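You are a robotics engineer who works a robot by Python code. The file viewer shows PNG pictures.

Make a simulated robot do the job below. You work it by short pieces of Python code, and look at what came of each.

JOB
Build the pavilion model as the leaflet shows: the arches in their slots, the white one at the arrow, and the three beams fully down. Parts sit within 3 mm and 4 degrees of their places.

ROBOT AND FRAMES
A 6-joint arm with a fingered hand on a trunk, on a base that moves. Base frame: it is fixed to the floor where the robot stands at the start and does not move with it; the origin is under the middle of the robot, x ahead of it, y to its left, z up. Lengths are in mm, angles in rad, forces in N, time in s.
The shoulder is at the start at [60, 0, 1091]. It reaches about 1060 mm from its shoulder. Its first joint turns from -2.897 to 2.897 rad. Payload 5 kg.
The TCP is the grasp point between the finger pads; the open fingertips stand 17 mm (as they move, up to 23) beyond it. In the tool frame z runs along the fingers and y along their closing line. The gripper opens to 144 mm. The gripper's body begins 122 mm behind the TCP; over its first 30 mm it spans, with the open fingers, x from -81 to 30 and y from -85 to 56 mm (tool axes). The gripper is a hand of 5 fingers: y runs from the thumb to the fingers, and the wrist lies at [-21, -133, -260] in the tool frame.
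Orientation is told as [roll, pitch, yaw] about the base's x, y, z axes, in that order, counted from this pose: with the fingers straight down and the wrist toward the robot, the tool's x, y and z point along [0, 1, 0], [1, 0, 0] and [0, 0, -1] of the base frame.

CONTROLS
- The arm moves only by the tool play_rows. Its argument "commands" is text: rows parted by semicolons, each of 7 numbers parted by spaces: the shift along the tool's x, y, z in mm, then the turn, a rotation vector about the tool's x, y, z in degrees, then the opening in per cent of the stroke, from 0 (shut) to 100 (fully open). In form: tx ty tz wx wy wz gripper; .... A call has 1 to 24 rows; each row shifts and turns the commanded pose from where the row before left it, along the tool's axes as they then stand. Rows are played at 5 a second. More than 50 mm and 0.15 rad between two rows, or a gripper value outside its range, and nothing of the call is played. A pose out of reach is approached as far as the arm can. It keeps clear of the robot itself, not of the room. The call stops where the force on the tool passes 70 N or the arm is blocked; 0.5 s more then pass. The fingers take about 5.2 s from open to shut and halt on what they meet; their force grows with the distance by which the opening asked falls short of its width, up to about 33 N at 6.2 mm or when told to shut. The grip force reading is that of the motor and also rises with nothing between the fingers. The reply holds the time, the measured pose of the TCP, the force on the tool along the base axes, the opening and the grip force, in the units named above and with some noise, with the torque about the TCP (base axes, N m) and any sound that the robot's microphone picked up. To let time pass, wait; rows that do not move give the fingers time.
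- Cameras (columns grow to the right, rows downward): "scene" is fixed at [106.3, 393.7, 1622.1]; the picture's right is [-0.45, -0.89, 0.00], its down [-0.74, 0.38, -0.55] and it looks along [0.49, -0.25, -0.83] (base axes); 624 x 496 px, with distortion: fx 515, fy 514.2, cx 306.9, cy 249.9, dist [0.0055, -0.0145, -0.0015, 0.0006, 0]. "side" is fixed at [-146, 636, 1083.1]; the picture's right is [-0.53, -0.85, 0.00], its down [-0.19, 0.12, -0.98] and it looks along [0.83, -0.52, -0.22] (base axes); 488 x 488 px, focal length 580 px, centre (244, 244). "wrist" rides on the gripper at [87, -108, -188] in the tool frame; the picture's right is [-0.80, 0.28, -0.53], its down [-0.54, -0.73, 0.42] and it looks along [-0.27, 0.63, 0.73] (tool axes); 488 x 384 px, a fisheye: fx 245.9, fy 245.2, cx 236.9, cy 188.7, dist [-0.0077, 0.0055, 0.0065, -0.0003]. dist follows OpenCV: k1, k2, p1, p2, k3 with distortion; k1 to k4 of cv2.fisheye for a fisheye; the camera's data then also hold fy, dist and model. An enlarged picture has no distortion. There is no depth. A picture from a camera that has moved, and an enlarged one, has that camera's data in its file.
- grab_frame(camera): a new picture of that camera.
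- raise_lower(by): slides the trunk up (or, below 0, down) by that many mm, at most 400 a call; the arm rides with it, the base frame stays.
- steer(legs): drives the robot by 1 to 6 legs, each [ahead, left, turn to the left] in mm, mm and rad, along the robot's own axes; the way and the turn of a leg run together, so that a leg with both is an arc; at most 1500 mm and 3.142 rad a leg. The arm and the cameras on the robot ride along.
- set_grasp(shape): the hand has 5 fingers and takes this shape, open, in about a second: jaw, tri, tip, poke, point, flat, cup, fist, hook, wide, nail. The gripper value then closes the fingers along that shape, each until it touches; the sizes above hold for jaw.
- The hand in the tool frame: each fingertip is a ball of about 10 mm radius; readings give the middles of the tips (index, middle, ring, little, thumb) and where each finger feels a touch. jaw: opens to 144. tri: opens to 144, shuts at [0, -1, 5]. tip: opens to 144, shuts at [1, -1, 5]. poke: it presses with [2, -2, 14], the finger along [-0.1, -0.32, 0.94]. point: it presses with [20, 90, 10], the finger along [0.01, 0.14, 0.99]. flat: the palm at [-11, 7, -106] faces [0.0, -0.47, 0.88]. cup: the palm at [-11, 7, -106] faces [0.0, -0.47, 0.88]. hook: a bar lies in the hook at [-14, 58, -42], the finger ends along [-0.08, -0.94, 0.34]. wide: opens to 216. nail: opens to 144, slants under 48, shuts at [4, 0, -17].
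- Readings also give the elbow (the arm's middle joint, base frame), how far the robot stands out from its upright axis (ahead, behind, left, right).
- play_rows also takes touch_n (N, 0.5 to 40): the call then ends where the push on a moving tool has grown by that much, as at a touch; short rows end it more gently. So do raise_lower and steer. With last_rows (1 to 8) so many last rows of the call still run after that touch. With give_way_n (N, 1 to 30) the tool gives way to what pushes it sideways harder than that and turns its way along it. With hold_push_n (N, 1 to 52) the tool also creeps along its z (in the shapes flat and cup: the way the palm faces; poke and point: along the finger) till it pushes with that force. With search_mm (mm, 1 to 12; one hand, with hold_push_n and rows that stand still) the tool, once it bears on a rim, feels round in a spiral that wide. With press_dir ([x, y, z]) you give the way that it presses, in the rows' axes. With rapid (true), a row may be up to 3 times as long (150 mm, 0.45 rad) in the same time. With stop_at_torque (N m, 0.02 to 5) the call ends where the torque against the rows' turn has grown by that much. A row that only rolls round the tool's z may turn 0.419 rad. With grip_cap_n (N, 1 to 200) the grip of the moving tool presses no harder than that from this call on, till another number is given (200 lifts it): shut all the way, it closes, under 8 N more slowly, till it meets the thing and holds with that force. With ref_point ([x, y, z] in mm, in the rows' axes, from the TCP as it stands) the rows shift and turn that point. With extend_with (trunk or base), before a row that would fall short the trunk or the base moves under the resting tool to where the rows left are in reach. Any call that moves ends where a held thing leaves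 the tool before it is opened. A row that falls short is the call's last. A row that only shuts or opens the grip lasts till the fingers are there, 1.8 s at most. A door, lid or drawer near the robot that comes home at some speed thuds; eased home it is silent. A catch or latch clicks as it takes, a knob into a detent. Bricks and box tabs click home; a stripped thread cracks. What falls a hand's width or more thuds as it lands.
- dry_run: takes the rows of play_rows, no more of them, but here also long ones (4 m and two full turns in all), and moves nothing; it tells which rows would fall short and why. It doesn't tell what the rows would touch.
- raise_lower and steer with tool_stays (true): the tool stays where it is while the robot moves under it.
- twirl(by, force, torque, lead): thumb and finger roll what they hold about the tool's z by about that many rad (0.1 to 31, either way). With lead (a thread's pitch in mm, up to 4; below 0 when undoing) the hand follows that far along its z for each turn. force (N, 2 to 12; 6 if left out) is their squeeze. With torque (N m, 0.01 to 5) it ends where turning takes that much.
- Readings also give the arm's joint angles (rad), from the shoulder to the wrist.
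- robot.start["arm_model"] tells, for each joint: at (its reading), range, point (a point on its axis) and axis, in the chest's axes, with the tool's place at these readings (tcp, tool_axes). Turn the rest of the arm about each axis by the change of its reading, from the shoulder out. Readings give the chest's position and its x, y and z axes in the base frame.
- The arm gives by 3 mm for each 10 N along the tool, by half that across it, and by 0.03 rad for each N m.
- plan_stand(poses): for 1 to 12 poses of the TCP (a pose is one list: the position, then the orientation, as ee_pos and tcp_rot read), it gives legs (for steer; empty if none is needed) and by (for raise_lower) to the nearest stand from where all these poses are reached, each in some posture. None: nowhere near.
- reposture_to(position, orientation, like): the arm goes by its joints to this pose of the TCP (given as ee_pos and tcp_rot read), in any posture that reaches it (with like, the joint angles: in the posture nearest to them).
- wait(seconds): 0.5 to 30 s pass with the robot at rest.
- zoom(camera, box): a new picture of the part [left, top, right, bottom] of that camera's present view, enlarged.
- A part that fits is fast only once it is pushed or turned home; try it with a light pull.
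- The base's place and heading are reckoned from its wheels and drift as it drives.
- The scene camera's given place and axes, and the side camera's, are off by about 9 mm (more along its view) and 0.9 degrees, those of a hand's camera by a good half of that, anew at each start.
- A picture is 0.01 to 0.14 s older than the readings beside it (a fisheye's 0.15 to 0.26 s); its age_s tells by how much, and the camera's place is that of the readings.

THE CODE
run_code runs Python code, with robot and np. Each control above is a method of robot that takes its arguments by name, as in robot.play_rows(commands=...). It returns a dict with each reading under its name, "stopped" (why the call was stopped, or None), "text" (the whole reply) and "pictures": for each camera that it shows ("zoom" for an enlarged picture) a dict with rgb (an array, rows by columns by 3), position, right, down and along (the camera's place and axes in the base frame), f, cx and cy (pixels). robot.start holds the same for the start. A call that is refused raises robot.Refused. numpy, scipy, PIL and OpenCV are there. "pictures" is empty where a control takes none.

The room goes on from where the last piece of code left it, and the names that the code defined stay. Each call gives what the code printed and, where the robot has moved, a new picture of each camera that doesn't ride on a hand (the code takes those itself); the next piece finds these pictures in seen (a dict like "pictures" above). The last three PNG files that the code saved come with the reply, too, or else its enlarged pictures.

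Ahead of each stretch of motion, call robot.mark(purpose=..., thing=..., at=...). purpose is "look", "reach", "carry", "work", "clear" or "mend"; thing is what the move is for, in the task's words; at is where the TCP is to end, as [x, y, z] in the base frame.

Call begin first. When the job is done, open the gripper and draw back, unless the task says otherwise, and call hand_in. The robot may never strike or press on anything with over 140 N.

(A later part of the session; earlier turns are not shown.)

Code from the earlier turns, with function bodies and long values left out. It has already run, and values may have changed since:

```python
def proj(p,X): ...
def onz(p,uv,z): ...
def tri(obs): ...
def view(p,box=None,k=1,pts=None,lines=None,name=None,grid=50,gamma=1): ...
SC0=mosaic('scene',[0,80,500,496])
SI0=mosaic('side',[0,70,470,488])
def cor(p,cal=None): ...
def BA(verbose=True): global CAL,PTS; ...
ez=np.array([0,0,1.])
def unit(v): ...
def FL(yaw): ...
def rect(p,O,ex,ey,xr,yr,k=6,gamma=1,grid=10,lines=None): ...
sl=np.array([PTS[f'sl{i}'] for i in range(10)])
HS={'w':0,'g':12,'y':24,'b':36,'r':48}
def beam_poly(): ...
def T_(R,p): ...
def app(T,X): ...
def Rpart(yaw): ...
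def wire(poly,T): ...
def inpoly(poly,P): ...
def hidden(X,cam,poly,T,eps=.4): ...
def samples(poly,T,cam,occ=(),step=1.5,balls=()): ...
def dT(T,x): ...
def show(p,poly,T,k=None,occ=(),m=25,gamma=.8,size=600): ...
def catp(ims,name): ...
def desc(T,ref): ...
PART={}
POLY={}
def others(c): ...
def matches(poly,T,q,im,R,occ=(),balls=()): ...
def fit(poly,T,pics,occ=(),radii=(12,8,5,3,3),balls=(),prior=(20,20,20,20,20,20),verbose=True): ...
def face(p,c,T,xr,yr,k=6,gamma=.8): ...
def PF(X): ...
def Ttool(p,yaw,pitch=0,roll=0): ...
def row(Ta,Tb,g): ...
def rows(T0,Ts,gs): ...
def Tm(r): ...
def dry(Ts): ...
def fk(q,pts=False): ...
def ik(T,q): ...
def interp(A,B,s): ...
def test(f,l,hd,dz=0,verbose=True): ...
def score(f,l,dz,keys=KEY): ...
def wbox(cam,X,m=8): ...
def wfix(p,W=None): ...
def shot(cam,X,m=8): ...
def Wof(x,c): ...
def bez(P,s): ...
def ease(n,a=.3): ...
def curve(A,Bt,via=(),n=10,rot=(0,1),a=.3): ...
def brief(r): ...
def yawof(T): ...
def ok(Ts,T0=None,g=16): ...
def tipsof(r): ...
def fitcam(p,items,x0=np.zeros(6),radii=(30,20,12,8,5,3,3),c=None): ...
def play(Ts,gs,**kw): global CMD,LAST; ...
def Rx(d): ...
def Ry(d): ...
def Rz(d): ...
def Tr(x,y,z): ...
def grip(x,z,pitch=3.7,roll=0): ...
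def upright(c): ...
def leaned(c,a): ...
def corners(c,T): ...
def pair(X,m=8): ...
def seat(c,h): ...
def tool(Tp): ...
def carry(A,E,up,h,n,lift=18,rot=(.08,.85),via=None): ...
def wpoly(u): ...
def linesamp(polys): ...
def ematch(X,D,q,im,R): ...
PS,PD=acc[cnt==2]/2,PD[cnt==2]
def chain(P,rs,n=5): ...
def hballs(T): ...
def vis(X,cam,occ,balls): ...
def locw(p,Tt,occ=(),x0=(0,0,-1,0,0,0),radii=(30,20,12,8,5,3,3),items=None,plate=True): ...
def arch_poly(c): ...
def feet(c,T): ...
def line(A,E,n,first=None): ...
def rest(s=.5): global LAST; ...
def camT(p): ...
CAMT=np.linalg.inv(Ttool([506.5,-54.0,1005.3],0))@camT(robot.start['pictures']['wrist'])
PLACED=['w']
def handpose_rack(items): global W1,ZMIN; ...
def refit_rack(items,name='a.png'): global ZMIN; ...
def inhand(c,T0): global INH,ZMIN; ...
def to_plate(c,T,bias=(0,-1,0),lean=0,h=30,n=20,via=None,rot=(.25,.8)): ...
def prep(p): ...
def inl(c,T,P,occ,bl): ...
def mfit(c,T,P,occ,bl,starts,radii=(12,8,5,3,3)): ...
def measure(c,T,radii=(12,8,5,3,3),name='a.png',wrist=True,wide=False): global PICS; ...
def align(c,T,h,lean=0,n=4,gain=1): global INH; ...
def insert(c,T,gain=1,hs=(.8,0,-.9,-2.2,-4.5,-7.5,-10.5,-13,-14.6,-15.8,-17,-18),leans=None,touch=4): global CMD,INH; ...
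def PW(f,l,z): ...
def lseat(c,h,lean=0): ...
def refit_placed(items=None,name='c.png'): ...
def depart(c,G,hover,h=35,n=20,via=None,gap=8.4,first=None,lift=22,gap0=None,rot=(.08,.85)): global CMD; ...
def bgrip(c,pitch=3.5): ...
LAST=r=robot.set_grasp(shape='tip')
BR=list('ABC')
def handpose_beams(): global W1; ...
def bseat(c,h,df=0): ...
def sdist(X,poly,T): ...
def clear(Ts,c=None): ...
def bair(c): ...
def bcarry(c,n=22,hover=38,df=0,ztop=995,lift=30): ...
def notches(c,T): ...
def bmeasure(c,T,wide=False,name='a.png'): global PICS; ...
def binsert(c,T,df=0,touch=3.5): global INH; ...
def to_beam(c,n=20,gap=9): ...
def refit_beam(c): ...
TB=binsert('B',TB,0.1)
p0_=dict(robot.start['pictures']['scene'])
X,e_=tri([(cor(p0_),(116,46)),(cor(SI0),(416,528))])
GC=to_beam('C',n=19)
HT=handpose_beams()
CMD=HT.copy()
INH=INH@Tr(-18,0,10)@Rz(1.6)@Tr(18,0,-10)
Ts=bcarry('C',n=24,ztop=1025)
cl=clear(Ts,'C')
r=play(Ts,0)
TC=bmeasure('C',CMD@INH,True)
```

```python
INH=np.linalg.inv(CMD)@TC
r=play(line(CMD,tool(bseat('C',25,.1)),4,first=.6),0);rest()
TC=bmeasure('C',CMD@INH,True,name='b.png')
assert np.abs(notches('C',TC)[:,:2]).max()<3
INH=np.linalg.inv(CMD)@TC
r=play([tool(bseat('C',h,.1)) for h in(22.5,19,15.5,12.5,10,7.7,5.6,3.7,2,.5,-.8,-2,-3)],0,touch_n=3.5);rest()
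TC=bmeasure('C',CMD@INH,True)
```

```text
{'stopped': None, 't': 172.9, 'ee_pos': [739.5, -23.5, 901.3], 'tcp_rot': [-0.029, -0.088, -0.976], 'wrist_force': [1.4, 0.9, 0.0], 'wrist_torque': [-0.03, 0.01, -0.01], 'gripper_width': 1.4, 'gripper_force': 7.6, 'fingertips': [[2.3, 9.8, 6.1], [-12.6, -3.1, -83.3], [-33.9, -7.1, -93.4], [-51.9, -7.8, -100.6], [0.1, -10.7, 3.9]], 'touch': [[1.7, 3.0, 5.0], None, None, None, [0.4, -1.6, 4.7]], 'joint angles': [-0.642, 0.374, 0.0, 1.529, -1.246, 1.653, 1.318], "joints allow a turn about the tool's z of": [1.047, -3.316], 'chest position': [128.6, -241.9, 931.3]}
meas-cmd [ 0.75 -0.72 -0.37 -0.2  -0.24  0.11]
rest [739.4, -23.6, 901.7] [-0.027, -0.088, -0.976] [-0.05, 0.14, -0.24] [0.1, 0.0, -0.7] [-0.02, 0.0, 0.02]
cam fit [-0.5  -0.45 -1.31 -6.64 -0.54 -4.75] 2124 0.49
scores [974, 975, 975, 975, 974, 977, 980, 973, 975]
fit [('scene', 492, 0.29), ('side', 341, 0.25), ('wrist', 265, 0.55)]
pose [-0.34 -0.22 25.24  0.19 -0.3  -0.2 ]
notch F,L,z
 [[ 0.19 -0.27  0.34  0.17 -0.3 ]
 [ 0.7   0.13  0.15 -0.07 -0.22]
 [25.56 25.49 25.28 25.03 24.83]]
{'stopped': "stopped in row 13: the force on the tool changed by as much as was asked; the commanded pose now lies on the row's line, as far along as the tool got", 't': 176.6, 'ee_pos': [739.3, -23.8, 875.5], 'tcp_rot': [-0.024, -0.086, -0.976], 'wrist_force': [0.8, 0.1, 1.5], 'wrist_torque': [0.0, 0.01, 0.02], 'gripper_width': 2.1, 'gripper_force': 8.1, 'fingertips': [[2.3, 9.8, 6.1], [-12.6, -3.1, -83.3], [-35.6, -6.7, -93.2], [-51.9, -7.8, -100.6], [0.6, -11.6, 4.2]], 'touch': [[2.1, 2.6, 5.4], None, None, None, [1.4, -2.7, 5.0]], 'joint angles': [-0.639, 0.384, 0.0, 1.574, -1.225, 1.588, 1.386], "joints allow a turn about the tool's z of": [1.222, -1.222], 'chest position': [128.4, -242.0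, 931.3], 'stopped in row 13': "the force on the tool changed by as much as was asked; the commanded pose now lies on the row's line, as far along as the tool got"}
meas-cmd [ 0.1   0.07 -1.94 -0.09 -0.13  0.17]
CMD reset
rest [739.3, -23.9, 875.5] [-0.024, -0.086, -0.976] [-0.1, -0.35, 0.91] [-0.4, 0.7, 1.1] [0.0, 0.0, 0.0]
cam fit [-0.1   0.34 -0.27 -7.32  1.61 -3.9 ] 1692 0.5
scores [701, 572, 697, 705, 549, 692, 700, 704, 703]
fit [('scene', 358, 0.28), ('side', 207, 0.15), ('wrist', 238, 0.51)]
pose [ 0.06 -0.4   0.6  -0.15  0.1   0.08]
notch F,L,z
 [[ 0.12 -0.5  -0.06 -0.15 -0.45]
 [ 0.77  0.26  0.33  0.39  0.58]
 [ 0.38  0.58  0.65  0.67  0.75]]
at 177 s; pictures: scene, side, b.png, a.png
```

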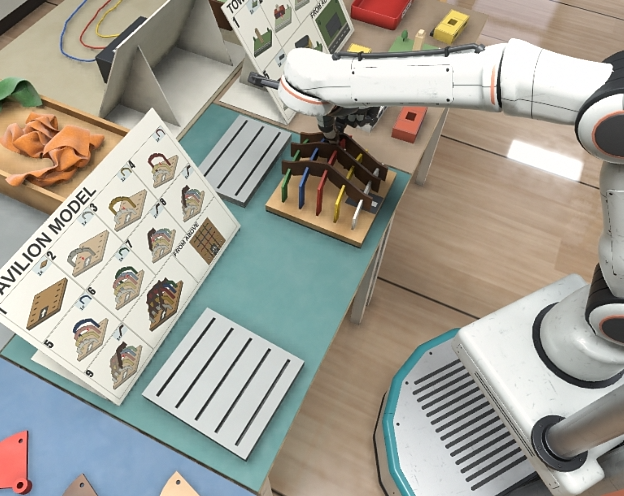

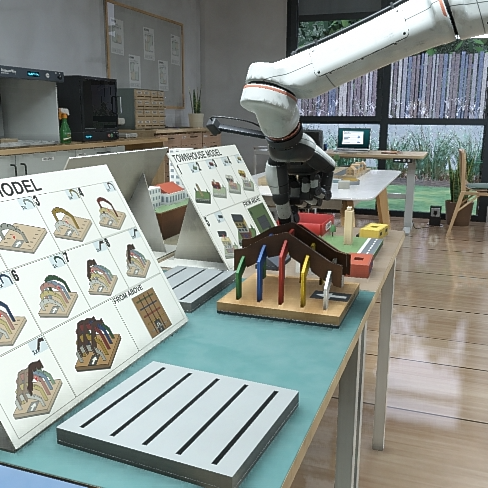

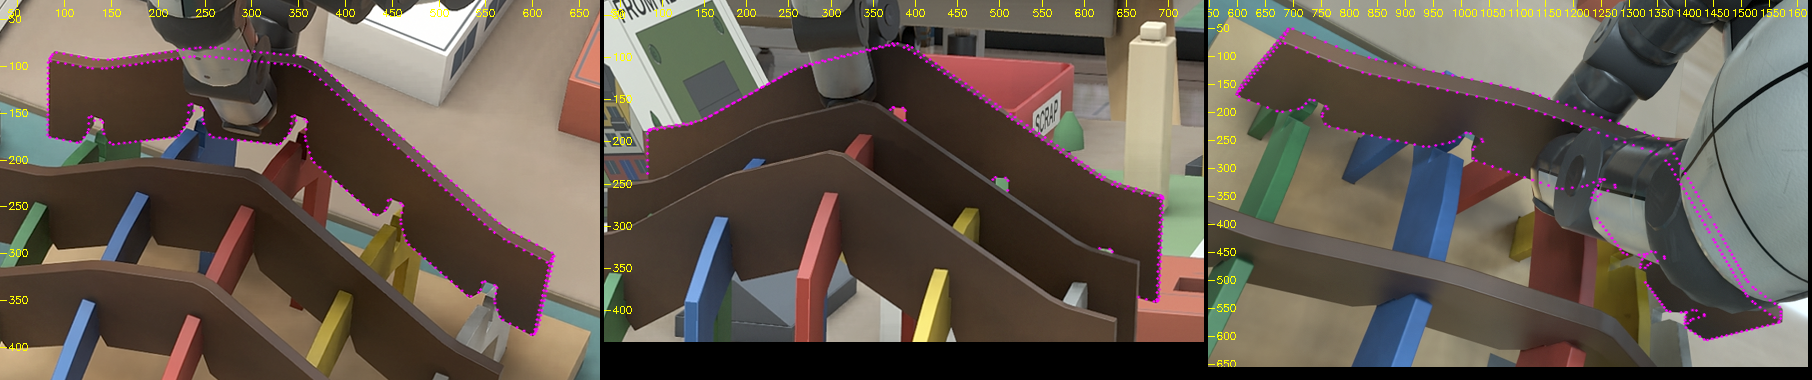

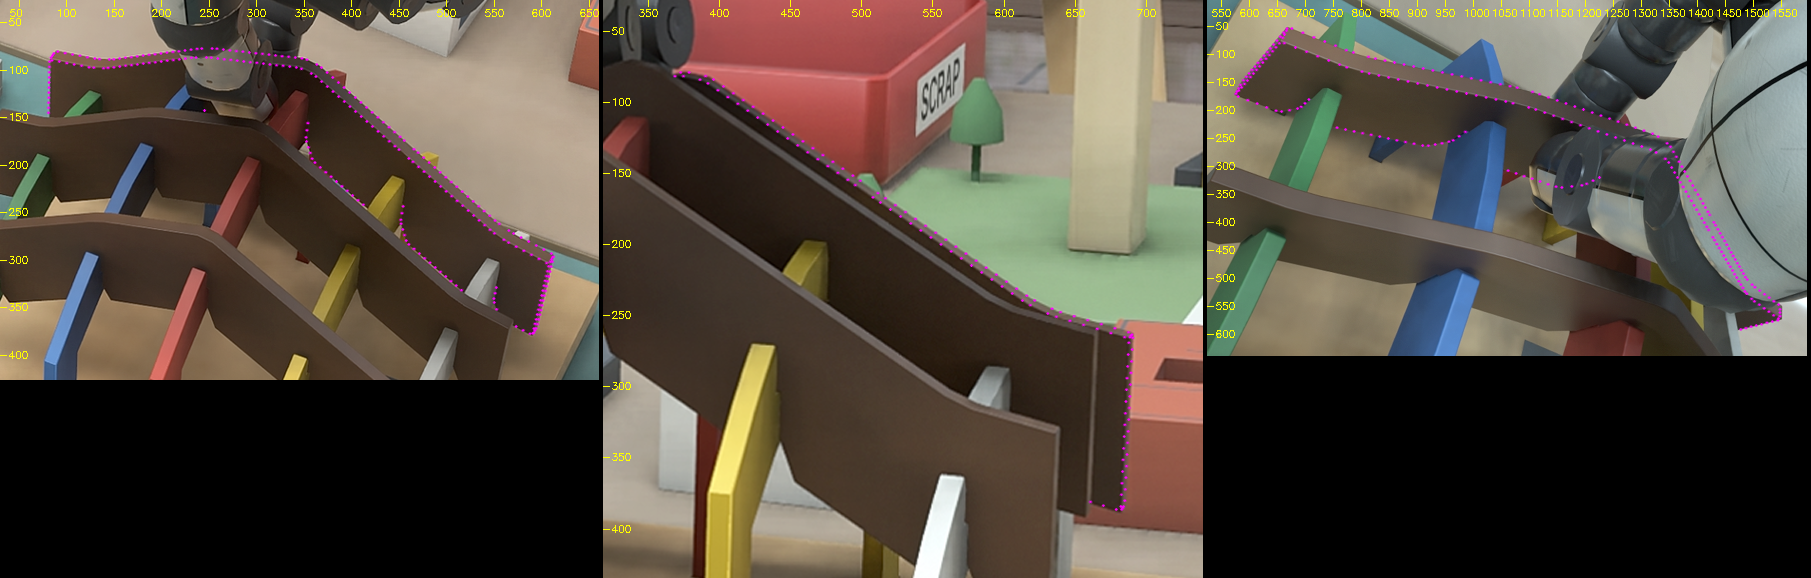

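```python
PART['C']=TC;PLACED.append('C');CMD=camT(PICS[2])@np.linalg.inv(CAMT)
E=Ttool([640,-170,1010],-.5)
robot.mark(purpose='clear',thing='third beam',at=E[:3,3].tolist())
Ts=carry(CMD,E,ez,45,16,lift=35,rot=(.3,1))
Ts=curve(CMD,E,[CMD[:3,3]+ez*70,CMD[:3,3]+ez*120],n=16,rot=(.3,1));print(clear(Ts)[:,:5].tolist());assert not ok(Ts)
r=play([CMD.copy()],7.5);assert r['gripper_width']>8
r=play(Ts,[7.5]*5+[100]*11);rest(2)
X=np.concatenate([corners(c,PART[c]) for c in PLACED]);P=pair(X,14)
W1=shot('wrist',np.r_[X,sl],10);W1=locw(W1,Tm(LAST),[(POLY[k],PART[k]) for k in PLACED],x0=(.5,.5,-1,0,0,-3));P=P+[W1]
for c in PLACED:
    T=fit(POLY[c],PART[c],P,others(c),(8,5,3,3),hballs(CMD),verbose=False);PART[c]=T
    if c in HS: print(c,desc(T,seat(c,-15)))
    else: print(c,desc(T,bseat(c,0)),'notch gaps',notches(c,T)[:,2])
catp([view(p,None,650/max(p['rgb'].shape),grid=0,gamma=.8) for p in P],'a.png')
k,v,n,w_=ematch(PS,PD,cor(P[0]),prep(P[0]),6);print('plate edge shift px',np.median(np.abs(((proj(cor(P[0]),PS)-v)*n).sum(1))[k&vis(PS,cor(P[0])['position'],others(None),[])]))
```

```text
[[17.0, -44.0, 879.0, -94.0, -4.0], [17.0, -44.0, 886.0, -94.0, -4.0], [17.0, -44.0, 898.0, -94.0, 1.0], [16.0, -44.0, 915.0, -94.0, 15.0], [12.0, -46.0, 936.0, -94.0, 34.0], [3.0, -49.0, 956.0, -93.0, 53.0], [-13.0, -54.0, 973.0, -90.0, 71.0], [-32.0, -60.0, 984.0, -86.0, 86.0], [-52.0, -67.0, 993.0, -83.0, 103.0], [-73.0, -74.0, 999.0, -79.0, 119.0], [-95.0, -81.0, 1003.0, -76.0, 135.0], [-115.0, -87.0, 1006.0, -72.0, 150.0], [-131.0, -92.0, 1008.0, -70.0, 161.0], [-142.0, -96.0, 1009.0, -68.0, 169.0], [-149.0, -98.0, 1010.0, -67.0, 172.0], [-151.0, -99.0, 1010.0, -67.0, 173.0]]
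{'stopped': None, 't': 178.6, 'ee_pos': [739.4, -24.0, 875.1], 'tcp_rot': [-0.024, -0.086, -0.976], 'wrist_force': [-0.6, -0.4, 0.8], 'mean force': [0.08, -0.03, 0.13], 'wrist_torque': [0.03, 0.02, -0.03], 'gripper_width': 10.6, 'gripper_force': 0.0, 'fingertips': [[1.2, 15.0, 5.8], [-12.6, -4.3, -74.2], [-35.0, -8.1, -86.6], [-52.6, -10.0, -95.1], [0.0, -16.0, 4.4]], 'touch': [None, None, None, None, [-0.9, -40.9, -19.9]], 'joint angles': [-0.639, 0.384, 0.0, 1.574, -1.225, 1.588, 1.386], "joints allow a turn about the tool's z of": [1.222, -1.222], 'chest position': [128.5, -242.0, 931.3]}
meas-cmd [ 0.04  0.1   0.41  0.    0.   -0.  ]
{'stopped': None, 't': 182.7, 'ee_pos': [640.8, -174.4, 1008.3], 'tcp_rot': [0.011, 0.002, -0.493], 'wrist_force': [-0.2, 0.5, -0.4], 'wrist_torque': [-0.01, -0.01, -0.04], 'gripper_width': 137.7, 'gripper_force': 0.0, 'fingertips': [[-0.5, 81.2, 4.3], [-11.8, -5.5, -66.5], [-36.2, -9.6, -78.3], [-51.0, -11.9, -87.9], [-0.2, -83.0, 3.1]], 'joint angles': [-0.323, -0.304, 0.0, 2.0, -0.862, 1.213, 0.67], "joints allow a turn about the tool's z of": [1.745, -2.618], 'chest position': [128.3, -243.1, 930.7]}
meas-cmd [-1.81  0.95 -0.37 -0.17  0.36 -0.28]
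rest [641.1, -172.8, 1008.6] [0.011, 0.0, -0.493] [-0.03, 0.04, 0.22] [0.4, 0.1, 0.4] [-0.01, -0.01, 0.01]
cam fit [-2.7   0.47 -0.45 -4.61 -2.56 -3.77] 3443 0.42
w [ 0.02 -0.03  0.    0.02 -0.15  0.06]
y [-0.4   0.06 -0.28 -0.08 -0.05  0.04]
r [-0.55  0.12 -0.04 -0.12  0.    0.1 ]
b [-0.4   0.15  0.12 -0.1  -0.03  0.13]
g [-0.43  0.13  0.25 -0.25 -0.04  0.18]
A [0.35 0.25 0.8  0.42 0.13 0.07] notch gaps [0.7  1.   0.81 0.76 0.72]
B [-0.14 -0.41  1.02  0.97  0.05  0.09] notch gaps [0.96 1.28 1.07 0.95 0.85]
C [ 0.03 -0.5   0.58  0.09  0.09 -0.02] notch gaps [0.4  0.82 0.68 0.55 0.48]
plate edge shift px 0.18994705379009308
at 186 s; pictures: scene, side, a.png
```

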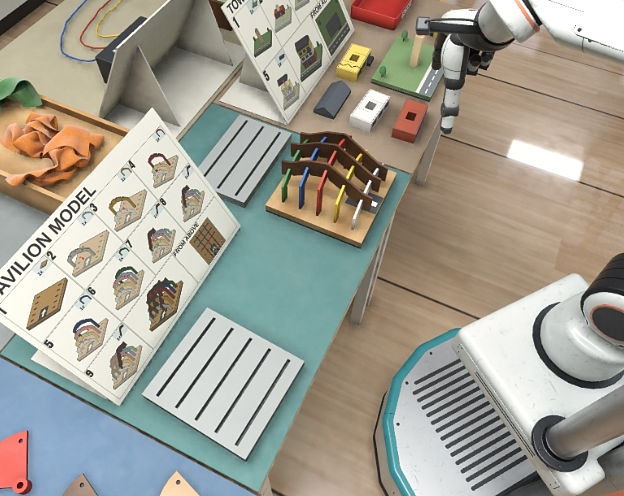

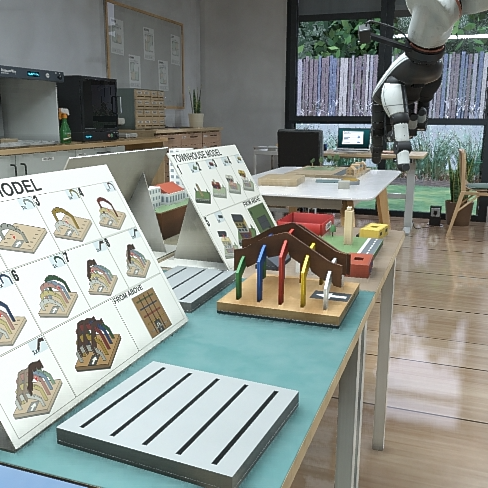

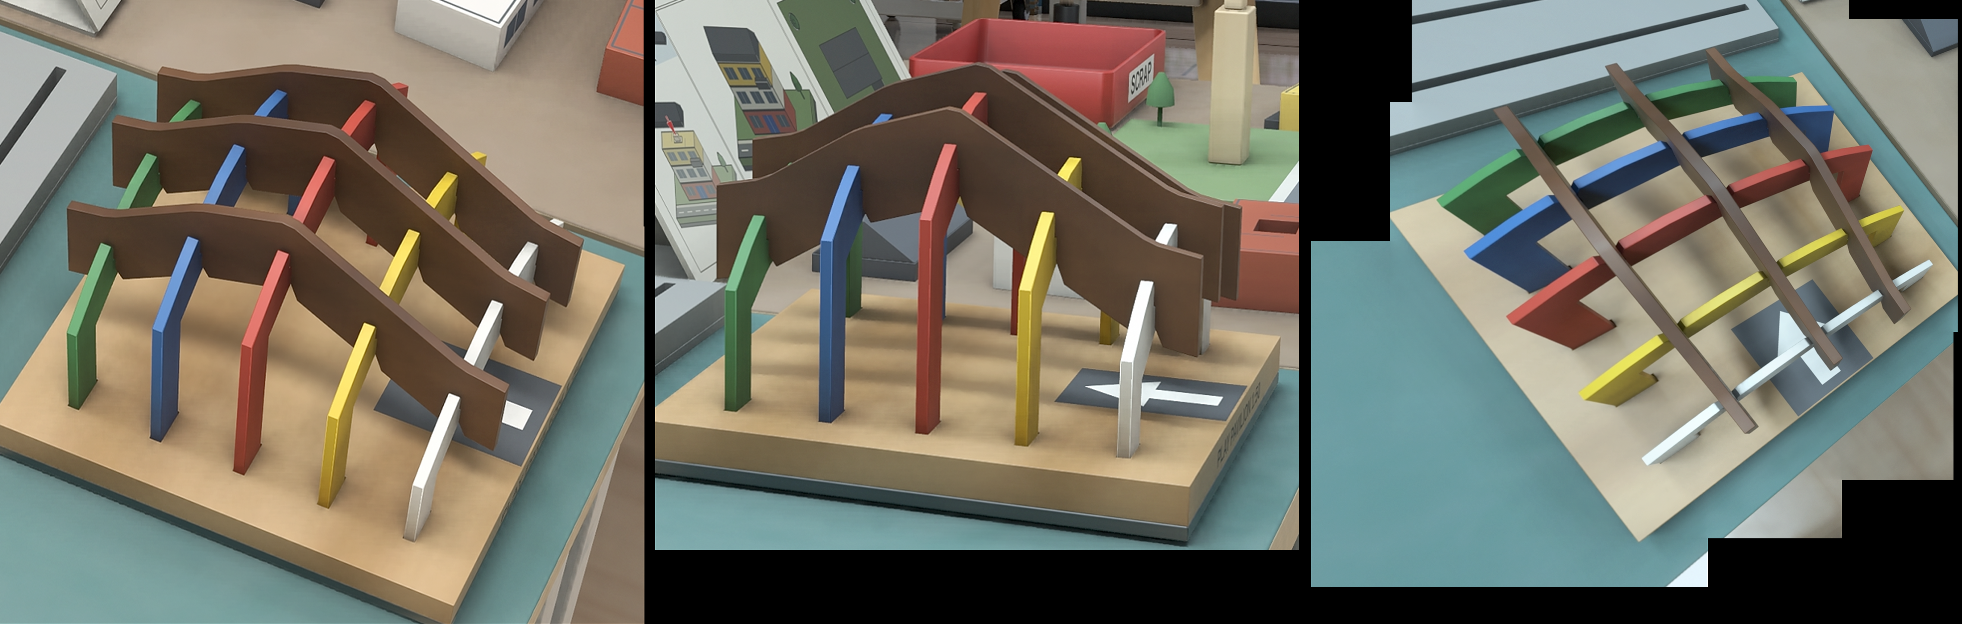

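Request:
hand_in()

```text
Handed in.
```

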